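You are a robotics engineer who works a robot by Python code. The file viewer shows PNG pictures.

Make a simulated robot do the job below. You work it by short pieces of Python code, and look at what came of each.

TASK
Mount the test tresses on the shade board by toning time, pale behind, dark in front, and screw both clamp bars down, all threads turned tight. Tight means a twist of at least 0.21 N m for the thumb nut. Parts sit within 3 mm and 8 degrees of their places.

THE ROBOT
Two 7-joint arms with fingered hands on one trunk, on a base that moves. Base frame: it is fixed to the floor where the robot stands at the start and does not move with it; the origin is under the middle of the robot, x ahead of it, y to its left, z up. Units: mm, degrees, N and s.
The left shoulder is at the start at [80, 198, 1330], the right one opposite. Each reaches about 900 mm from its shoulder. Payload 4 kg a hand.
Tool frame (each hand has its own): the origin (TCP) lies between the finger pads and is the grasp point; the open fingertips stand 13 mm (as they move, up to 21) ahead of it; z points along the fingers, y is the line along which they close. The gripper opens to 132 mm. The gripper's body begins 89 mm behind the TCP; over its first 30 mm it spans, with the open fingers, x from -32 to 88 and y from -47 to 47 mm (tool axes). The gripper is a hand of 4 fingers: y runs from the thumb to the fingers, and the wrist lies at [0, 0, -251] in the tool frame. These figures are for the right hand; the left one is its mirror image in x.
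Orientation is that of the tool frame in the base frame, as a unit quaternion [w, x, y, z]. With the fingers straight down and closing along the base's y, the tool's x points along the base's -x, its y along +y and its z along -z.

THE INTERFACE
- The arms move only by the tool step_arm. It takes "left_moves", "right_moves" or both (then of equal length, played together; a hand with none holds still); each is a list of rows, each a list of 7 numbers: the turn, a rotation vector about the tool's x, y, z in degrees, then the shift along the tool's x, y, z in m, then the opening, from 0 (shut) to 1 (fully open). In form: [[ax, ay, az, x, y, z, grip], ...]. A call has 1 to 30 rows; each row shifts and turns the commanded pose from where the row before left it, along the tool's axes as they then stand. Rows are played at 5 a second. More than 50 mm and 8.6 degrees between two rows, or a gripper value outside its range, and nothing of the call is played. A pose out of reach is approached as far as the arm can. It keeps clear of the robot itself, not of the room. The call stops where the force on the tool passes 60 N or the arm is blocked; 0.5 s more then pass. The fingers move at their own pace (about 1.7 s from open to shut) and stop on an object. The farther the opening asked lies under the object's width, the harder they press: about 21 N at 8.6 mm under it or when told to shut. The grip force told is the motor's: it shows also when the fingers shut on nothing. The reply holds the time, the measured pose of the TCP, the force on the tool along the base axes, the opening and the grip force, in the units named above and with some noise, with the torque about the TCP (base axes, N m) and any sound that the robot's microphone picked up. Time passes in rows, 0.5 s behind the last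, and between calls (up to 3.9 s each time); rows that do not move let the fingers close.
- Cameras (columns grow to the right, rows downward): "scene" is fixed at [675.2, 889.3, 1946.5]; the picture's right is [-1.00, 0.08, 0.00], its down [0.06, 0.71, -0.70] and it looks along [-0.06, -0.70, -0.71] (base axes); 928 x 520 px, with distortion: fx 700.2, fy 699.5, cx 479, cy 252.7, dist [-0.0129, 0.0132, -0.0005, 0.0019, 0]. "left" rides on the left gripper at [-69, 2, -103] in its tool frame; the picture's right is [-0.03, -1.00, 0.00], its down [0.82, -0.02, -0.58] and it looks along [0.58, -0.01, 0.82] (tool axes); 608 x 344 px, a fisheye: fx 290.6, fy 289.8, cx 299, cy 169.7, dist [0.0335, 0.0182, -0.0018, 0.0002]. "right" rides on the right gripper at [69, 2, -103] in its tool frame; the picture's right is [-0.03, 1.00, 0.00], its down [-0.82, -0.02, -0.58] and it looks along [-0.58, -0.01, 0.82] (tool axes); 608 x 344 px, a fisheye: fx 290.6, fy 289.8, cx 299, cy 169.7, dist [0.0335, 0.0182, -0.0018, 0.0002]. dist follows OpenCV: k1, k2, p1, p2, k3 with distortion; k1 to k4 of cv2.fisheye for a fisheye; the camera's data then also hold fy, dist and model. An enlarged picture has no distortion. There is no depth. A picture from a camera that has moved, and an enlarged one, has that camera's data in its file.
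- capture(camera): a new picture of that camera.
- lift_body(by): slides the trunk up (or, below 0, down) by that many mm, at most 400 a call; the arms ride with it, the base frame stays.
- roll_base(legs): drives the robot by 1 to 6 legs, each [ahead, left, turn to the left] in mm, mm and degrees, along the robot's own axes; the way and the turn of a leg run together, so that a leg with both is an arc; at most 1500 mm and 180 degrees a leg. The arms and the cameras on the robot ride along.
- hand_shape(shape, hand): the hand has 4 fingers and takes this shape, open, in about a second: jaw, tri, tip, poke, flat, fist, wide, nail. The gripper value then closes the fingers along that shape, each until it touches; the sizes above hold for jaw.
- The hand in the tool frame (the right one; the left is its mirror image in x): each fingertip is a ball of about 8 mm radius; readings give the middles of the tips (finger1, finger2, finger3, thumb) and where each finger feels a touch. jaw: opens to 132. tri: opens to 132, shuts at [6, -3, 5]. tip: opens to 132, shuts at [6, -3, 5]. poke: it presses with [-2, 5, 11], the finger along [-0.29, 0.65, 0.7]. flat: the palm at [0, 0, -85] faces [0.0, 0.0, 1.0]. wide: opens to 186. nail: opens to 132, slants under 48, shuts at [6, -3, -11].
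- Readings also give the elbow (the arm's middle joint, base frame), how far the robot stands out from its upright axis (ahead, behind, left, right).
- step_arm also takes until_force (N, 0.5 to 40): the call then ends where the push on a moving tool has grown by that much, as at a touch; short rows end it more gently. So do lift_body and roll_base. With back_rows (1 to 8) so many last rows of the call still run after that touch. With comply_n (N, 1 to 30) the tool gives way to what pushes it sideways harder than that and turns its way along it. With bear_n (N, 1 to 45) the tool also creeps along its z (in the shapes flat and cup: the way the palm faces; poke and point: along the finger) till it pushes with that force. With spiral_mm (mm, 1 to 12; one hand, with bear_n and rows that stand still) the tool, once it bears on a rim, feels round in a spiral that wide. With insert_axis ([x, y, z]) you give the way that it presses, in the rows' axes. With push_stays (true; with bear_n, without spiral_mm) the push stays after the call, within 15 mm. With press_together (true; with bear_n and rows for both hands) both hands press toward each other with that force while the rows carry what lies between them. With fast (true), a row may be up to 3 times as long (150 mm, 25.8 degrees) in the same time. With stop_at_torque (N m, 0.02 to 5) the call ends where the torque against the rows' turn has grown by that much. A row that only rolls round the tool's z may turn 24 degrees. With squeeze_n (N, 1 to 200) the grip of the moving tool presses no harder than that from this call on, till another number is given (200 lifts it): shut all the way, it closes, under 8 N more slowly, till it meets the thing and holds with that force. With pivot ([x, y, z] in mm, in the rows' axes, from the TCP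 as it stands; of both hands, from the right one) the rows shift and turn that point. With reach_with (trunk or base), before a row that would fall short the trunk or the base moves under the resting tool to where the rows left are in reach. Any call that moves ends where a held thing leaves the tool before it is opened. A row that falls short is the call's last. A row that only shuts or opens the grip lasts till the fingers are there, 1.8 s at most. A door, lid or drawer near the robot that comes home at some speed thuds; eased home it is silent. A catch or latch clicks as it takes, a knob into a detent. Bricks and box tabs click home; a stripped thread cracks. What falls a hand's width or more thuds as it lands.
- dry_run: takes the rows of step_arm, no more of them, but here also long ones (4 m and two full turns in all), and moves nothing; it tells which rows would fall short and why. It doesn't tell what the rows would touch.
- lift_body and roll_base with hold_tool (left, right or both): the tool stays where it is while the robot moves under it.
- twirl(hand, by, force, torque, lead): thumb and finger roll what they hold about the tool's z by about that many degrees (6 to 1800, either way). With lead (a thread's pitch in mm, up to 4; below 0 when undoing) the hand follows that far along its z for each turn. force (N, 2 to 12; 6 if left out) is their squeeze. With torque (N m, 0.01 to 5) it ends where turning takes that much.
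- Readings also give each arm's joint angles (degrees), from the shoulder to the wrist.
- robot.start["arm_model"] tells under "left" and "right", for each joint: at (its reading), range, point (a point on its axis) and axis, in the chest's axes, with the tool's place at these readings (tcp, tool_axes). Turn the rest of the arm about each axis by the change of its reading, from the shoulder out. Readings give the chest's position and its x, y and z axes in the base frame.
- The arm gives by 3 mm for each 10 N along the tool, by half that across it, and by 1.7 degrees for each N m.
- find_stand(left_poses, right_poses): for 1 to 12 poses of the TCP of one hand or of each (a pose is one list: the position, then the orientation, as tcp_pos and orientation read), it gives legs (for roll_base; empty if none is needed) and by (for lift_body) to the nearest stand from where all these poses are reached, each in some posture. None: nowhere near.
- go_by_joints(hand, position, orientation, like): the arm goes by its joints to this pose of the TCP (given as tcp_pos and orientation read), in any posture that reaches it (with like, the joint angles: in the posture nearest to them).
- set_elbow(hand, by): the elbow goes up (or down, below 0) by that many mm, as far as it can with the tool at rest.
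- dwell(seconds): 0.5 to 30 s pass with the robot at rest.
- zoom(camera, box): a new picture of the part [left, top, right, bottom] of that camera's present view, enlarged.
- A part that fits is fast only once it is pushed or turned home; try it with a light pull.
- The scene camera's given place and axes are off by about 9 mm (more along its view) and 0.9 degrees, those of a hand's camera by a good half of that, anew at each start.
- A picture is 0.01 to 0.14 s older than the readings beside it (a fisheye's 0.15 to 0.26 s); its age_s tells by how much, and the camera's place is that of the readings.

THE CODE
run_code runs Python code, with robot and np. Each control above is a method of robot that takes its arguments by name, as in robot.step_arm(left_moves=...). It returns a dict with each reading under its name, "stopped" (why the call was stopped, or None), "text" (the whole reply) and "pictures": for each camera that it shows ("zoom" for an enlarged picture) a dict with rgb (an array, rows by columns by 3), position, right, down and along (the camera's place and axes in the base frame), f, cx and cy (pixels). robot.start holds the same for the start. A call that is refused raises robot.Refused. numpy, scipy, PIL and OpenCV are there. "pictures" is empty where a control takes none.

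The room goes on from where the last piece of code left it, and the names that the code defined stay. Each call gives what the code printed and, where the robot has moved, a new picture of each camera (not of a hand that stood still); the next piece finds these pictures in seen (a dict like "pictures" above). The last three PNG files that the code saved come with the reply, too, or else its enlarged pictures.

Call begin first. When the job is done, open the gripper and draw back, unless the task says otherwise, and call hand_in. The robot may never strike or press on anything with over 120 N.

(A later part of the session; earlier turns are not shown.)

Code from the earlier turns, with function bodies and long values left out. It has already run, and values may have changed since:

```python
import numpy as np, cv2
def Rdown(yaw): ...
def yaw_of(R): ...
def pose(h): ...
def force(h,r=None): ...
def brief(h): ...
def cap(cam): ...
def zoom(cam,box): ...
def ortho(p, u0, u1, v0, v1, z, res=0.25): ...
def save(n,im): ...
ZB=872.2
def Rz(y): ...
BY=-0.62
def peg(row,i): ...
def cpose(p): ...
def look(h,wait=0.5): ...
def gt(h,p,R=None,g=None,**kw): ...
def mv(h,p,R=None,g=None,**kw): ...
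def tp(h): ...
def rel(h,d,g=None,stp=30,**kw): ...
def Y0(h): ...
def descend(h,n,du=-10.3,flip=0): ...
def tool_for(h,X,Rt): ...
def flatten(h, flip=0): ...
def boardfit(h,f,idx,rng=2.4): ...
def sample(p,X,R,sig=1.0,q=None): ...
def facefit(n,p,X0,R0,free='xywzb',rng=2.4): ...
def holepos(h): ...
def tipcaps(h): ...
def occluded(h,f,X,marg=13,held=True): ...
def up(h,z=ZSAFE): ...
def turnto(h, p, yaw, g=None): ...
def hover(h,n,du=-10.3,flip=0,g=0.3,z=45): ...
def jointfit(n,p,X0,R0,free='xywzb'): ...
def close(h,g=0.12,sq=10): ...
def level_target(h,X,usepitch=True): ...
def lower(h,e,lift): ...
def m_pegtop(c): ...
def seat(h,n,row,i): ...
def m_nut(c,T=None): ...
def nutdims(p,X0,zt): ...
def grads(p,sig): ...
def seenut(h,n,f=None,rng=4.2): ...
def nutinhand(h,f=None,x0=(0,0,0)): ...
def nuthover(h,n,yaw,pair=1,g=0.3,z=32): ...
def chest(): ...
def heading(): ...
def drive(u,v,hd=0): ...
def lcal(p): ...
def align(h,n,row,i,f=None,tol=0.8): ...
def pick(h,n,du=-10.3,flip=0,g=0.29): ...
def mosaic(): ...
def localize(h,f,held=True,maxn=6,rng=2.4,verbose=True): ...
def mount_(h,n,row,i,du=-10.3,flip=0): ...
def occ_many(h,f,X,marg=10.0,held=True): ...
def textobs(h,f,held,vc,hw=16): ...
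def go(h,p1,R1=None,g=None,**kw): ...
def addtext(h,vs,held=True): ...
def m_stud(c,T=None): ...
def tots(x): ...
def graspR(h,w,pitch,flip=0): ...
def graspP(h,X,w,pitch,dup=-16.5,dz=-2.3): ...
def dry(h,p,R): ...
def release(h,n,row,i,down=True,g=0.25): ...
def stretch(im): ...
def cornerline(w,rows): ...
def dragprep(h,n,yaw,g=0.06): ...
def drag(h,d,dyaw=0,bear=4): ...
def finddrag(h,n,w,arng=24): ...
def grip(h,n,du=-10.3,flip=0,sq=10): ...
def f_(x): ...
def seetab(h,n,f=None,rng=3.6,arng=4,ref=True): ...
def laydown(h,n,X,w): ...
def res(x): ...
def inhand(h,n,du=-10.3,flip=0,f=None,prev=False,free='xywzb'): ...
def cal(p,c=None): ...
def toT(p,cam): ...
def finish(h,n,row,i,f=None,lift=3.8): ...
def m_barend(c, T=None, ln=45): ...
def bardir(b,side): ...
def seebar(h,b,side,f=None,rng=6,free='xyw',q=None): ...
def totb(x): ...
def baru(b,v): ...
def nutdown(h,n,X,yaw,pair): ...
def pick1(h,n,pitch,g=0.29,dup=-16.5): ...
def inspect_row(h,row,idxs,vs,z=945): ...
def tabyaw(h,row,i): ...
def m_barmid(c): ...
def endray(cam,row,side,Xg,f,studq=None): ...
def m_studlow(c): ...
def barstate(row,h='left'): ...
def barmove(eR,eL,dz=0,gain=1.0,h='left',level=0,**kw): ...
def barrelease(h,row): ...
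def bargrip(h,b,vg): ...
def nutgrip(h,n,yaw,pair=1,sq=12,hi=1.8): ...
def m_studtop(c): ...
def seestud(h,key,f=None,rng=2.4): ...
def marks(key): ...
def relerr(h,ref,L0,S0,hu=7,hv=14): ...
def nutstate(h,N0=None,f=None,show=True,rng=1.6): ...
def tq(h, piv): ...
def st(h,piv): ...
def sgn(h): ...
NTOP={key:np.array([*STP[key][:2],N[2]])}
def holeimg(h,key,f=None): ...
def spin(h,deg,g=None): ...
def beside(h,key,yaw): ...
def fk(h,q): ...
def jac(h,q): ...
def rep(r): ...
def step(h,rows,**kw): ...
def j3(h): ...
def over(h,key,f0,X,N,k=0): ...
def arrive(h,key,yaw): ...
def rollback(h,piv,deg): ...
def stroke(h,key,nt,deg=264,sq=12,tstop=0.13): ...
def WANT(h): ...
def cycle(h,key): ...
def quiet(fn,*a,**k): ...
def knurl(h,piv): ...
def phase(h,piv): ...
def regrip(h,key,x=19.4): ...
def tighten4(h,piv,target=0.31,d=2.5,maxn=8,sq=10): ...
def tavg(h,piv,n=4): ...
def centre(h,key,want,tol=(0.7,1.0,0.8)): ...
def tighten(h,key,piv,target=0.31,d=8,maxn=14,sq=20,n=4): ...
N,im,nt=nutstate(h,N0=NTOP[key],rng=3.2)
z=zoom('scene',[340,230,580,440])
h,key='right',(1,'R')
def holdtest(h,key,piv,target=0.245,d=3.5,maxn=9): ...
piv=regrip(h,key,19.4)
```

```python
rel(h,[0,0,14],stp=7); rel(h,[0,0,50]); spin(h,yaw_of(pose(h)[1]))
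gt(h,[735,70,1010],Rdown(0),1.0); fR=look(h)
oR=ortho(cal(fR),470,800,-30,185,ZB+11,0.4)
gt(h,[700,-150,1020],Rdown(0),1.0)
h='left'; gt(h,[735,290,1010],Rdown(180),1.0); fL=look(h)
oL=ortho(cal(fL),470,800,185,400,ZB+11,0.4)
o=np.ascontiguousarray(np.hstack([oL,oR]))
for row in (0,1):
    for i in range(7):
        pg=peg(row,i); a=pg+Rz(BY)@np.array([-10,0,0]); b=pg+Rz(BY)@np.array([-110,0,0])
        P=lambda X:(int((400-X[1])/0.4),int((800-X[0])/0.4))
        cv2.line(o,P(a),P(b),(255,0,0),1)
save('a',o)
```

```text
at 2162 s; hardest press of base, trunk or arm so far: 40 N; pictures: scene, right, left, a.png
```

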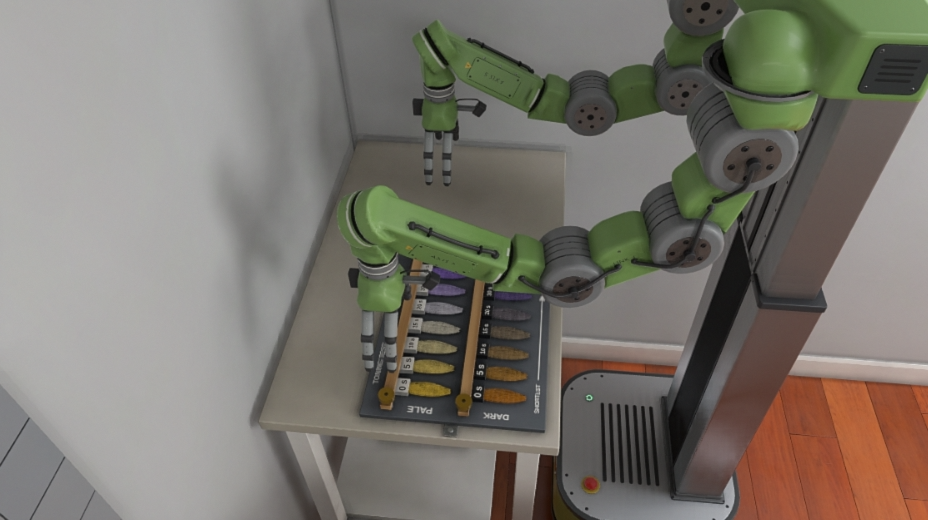

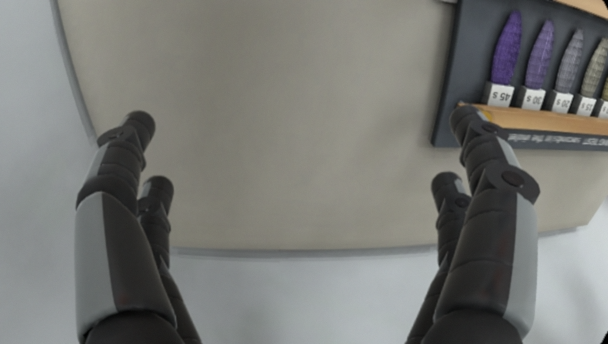

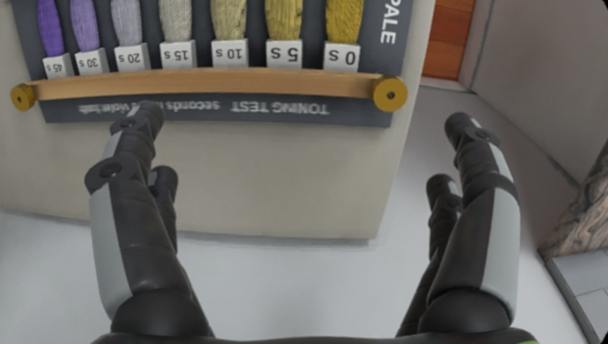

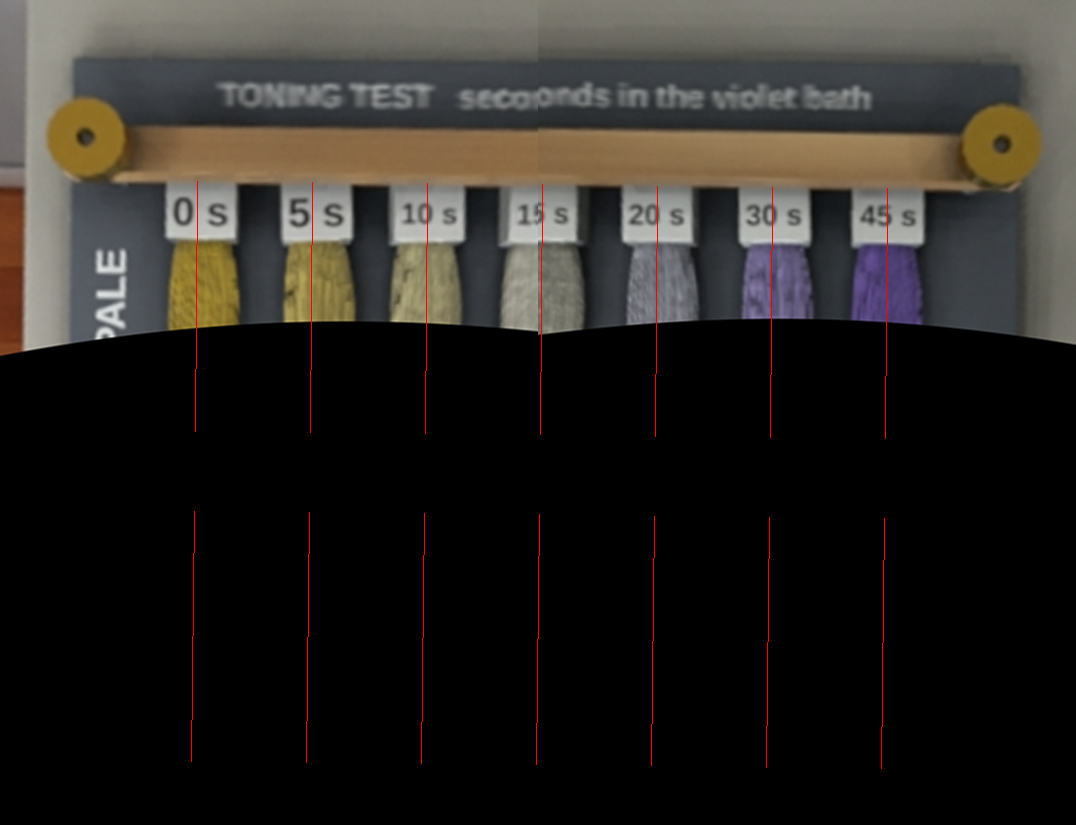

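```python
gt('left',[735,300,1040],Rdown(180),1.0); gt('right',[720,10,1040],Rdown(0),1.0)
r=drive(0,45,0); fL=look('left'); fR=look('right')
oL=ortho(cal(fL),470,800,185,400,ZB+11,0.4); oR=ortho(cal(fR),470,800,-30,185,ZB+11,0.4)
o=np.ascontiguousarray(np.hstack([oL,oR]))
for row in (0,1):
    for i in range(7):
        pg=peg(row,i); a=pg+Rz(BY)@np.array([-10,0,0]); b=pg+Rz(BY)@np.array([-110,0,0])
        P=lambda X:(int((400-X[1])/0.4),int((800-X[0])/0.4))
        cv2.line(o,P(a),P(b),(255,0,0),1)
save('a',o)
r=drive(-120,45,0)
sc=cap('scene'); z=zoom('scene',[340,230,580,440]); save('b',z['rgb']); brief('left'); brief('right')
```

```text
> hardest press of base, trunk or arm so far: 40 N
   > stops so far: 5
base [  -2.     45.79 1394.  ] 0.0 None
   > hardest press of base, trunk or arm so far: 40 N
   > stops so far: 5
base [-124.28   45.62 1395.5 ] 0.1 None
left p [ 433.66  307.23 1041.1 ] yaw 179.7 z [0.004, -0.004, -1.0] F [0.9 0.6 0.2] T [ 0.04 -0.02 -0.01] gap 131.2 gf 0.1 stop None
right p [ 421.04   15.36 1042.2 ] yaw 0.2 z [0.0, 0.0, -1.0] F [-0.5 -1.2  0.1] T [-0.02 -0.02 -0.02] gap 132.0 gf 0.0 stop None
at 2170 s; hardest press of base, trunk or arm so far: 40 N; pictures: scene, right, left, a.png, b.png
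```

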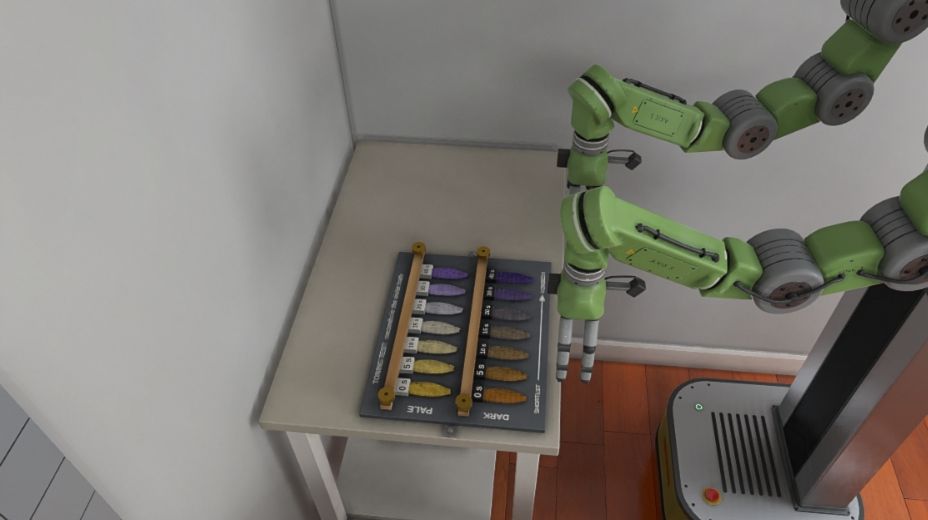

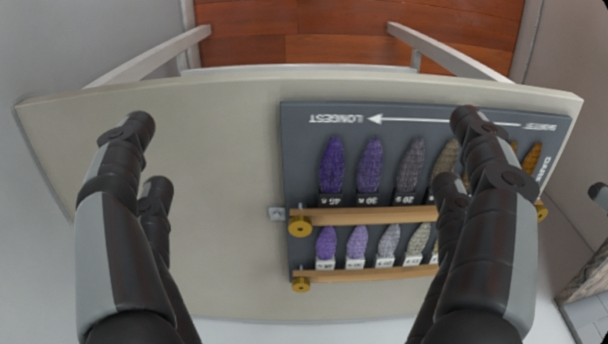

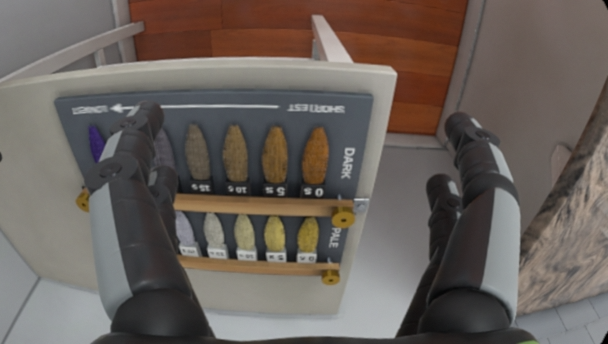

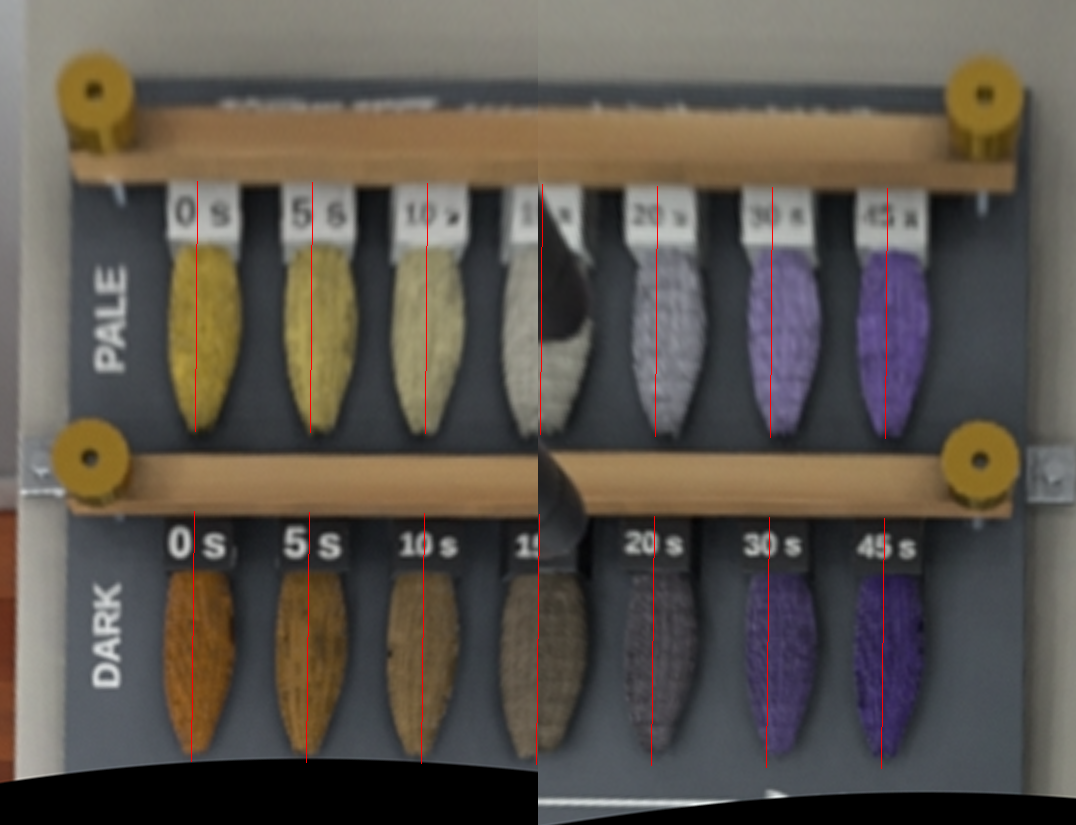

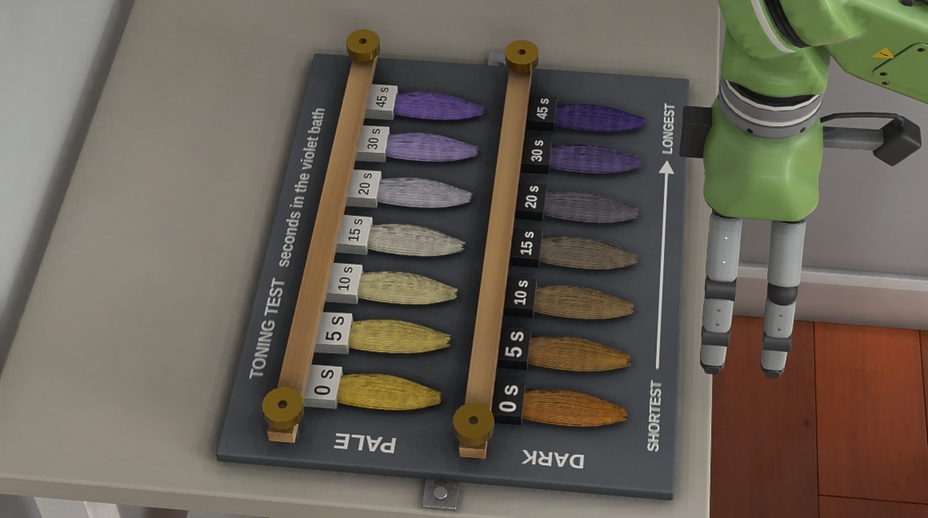

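Request:
hand_in()

```text
Handed in.
```

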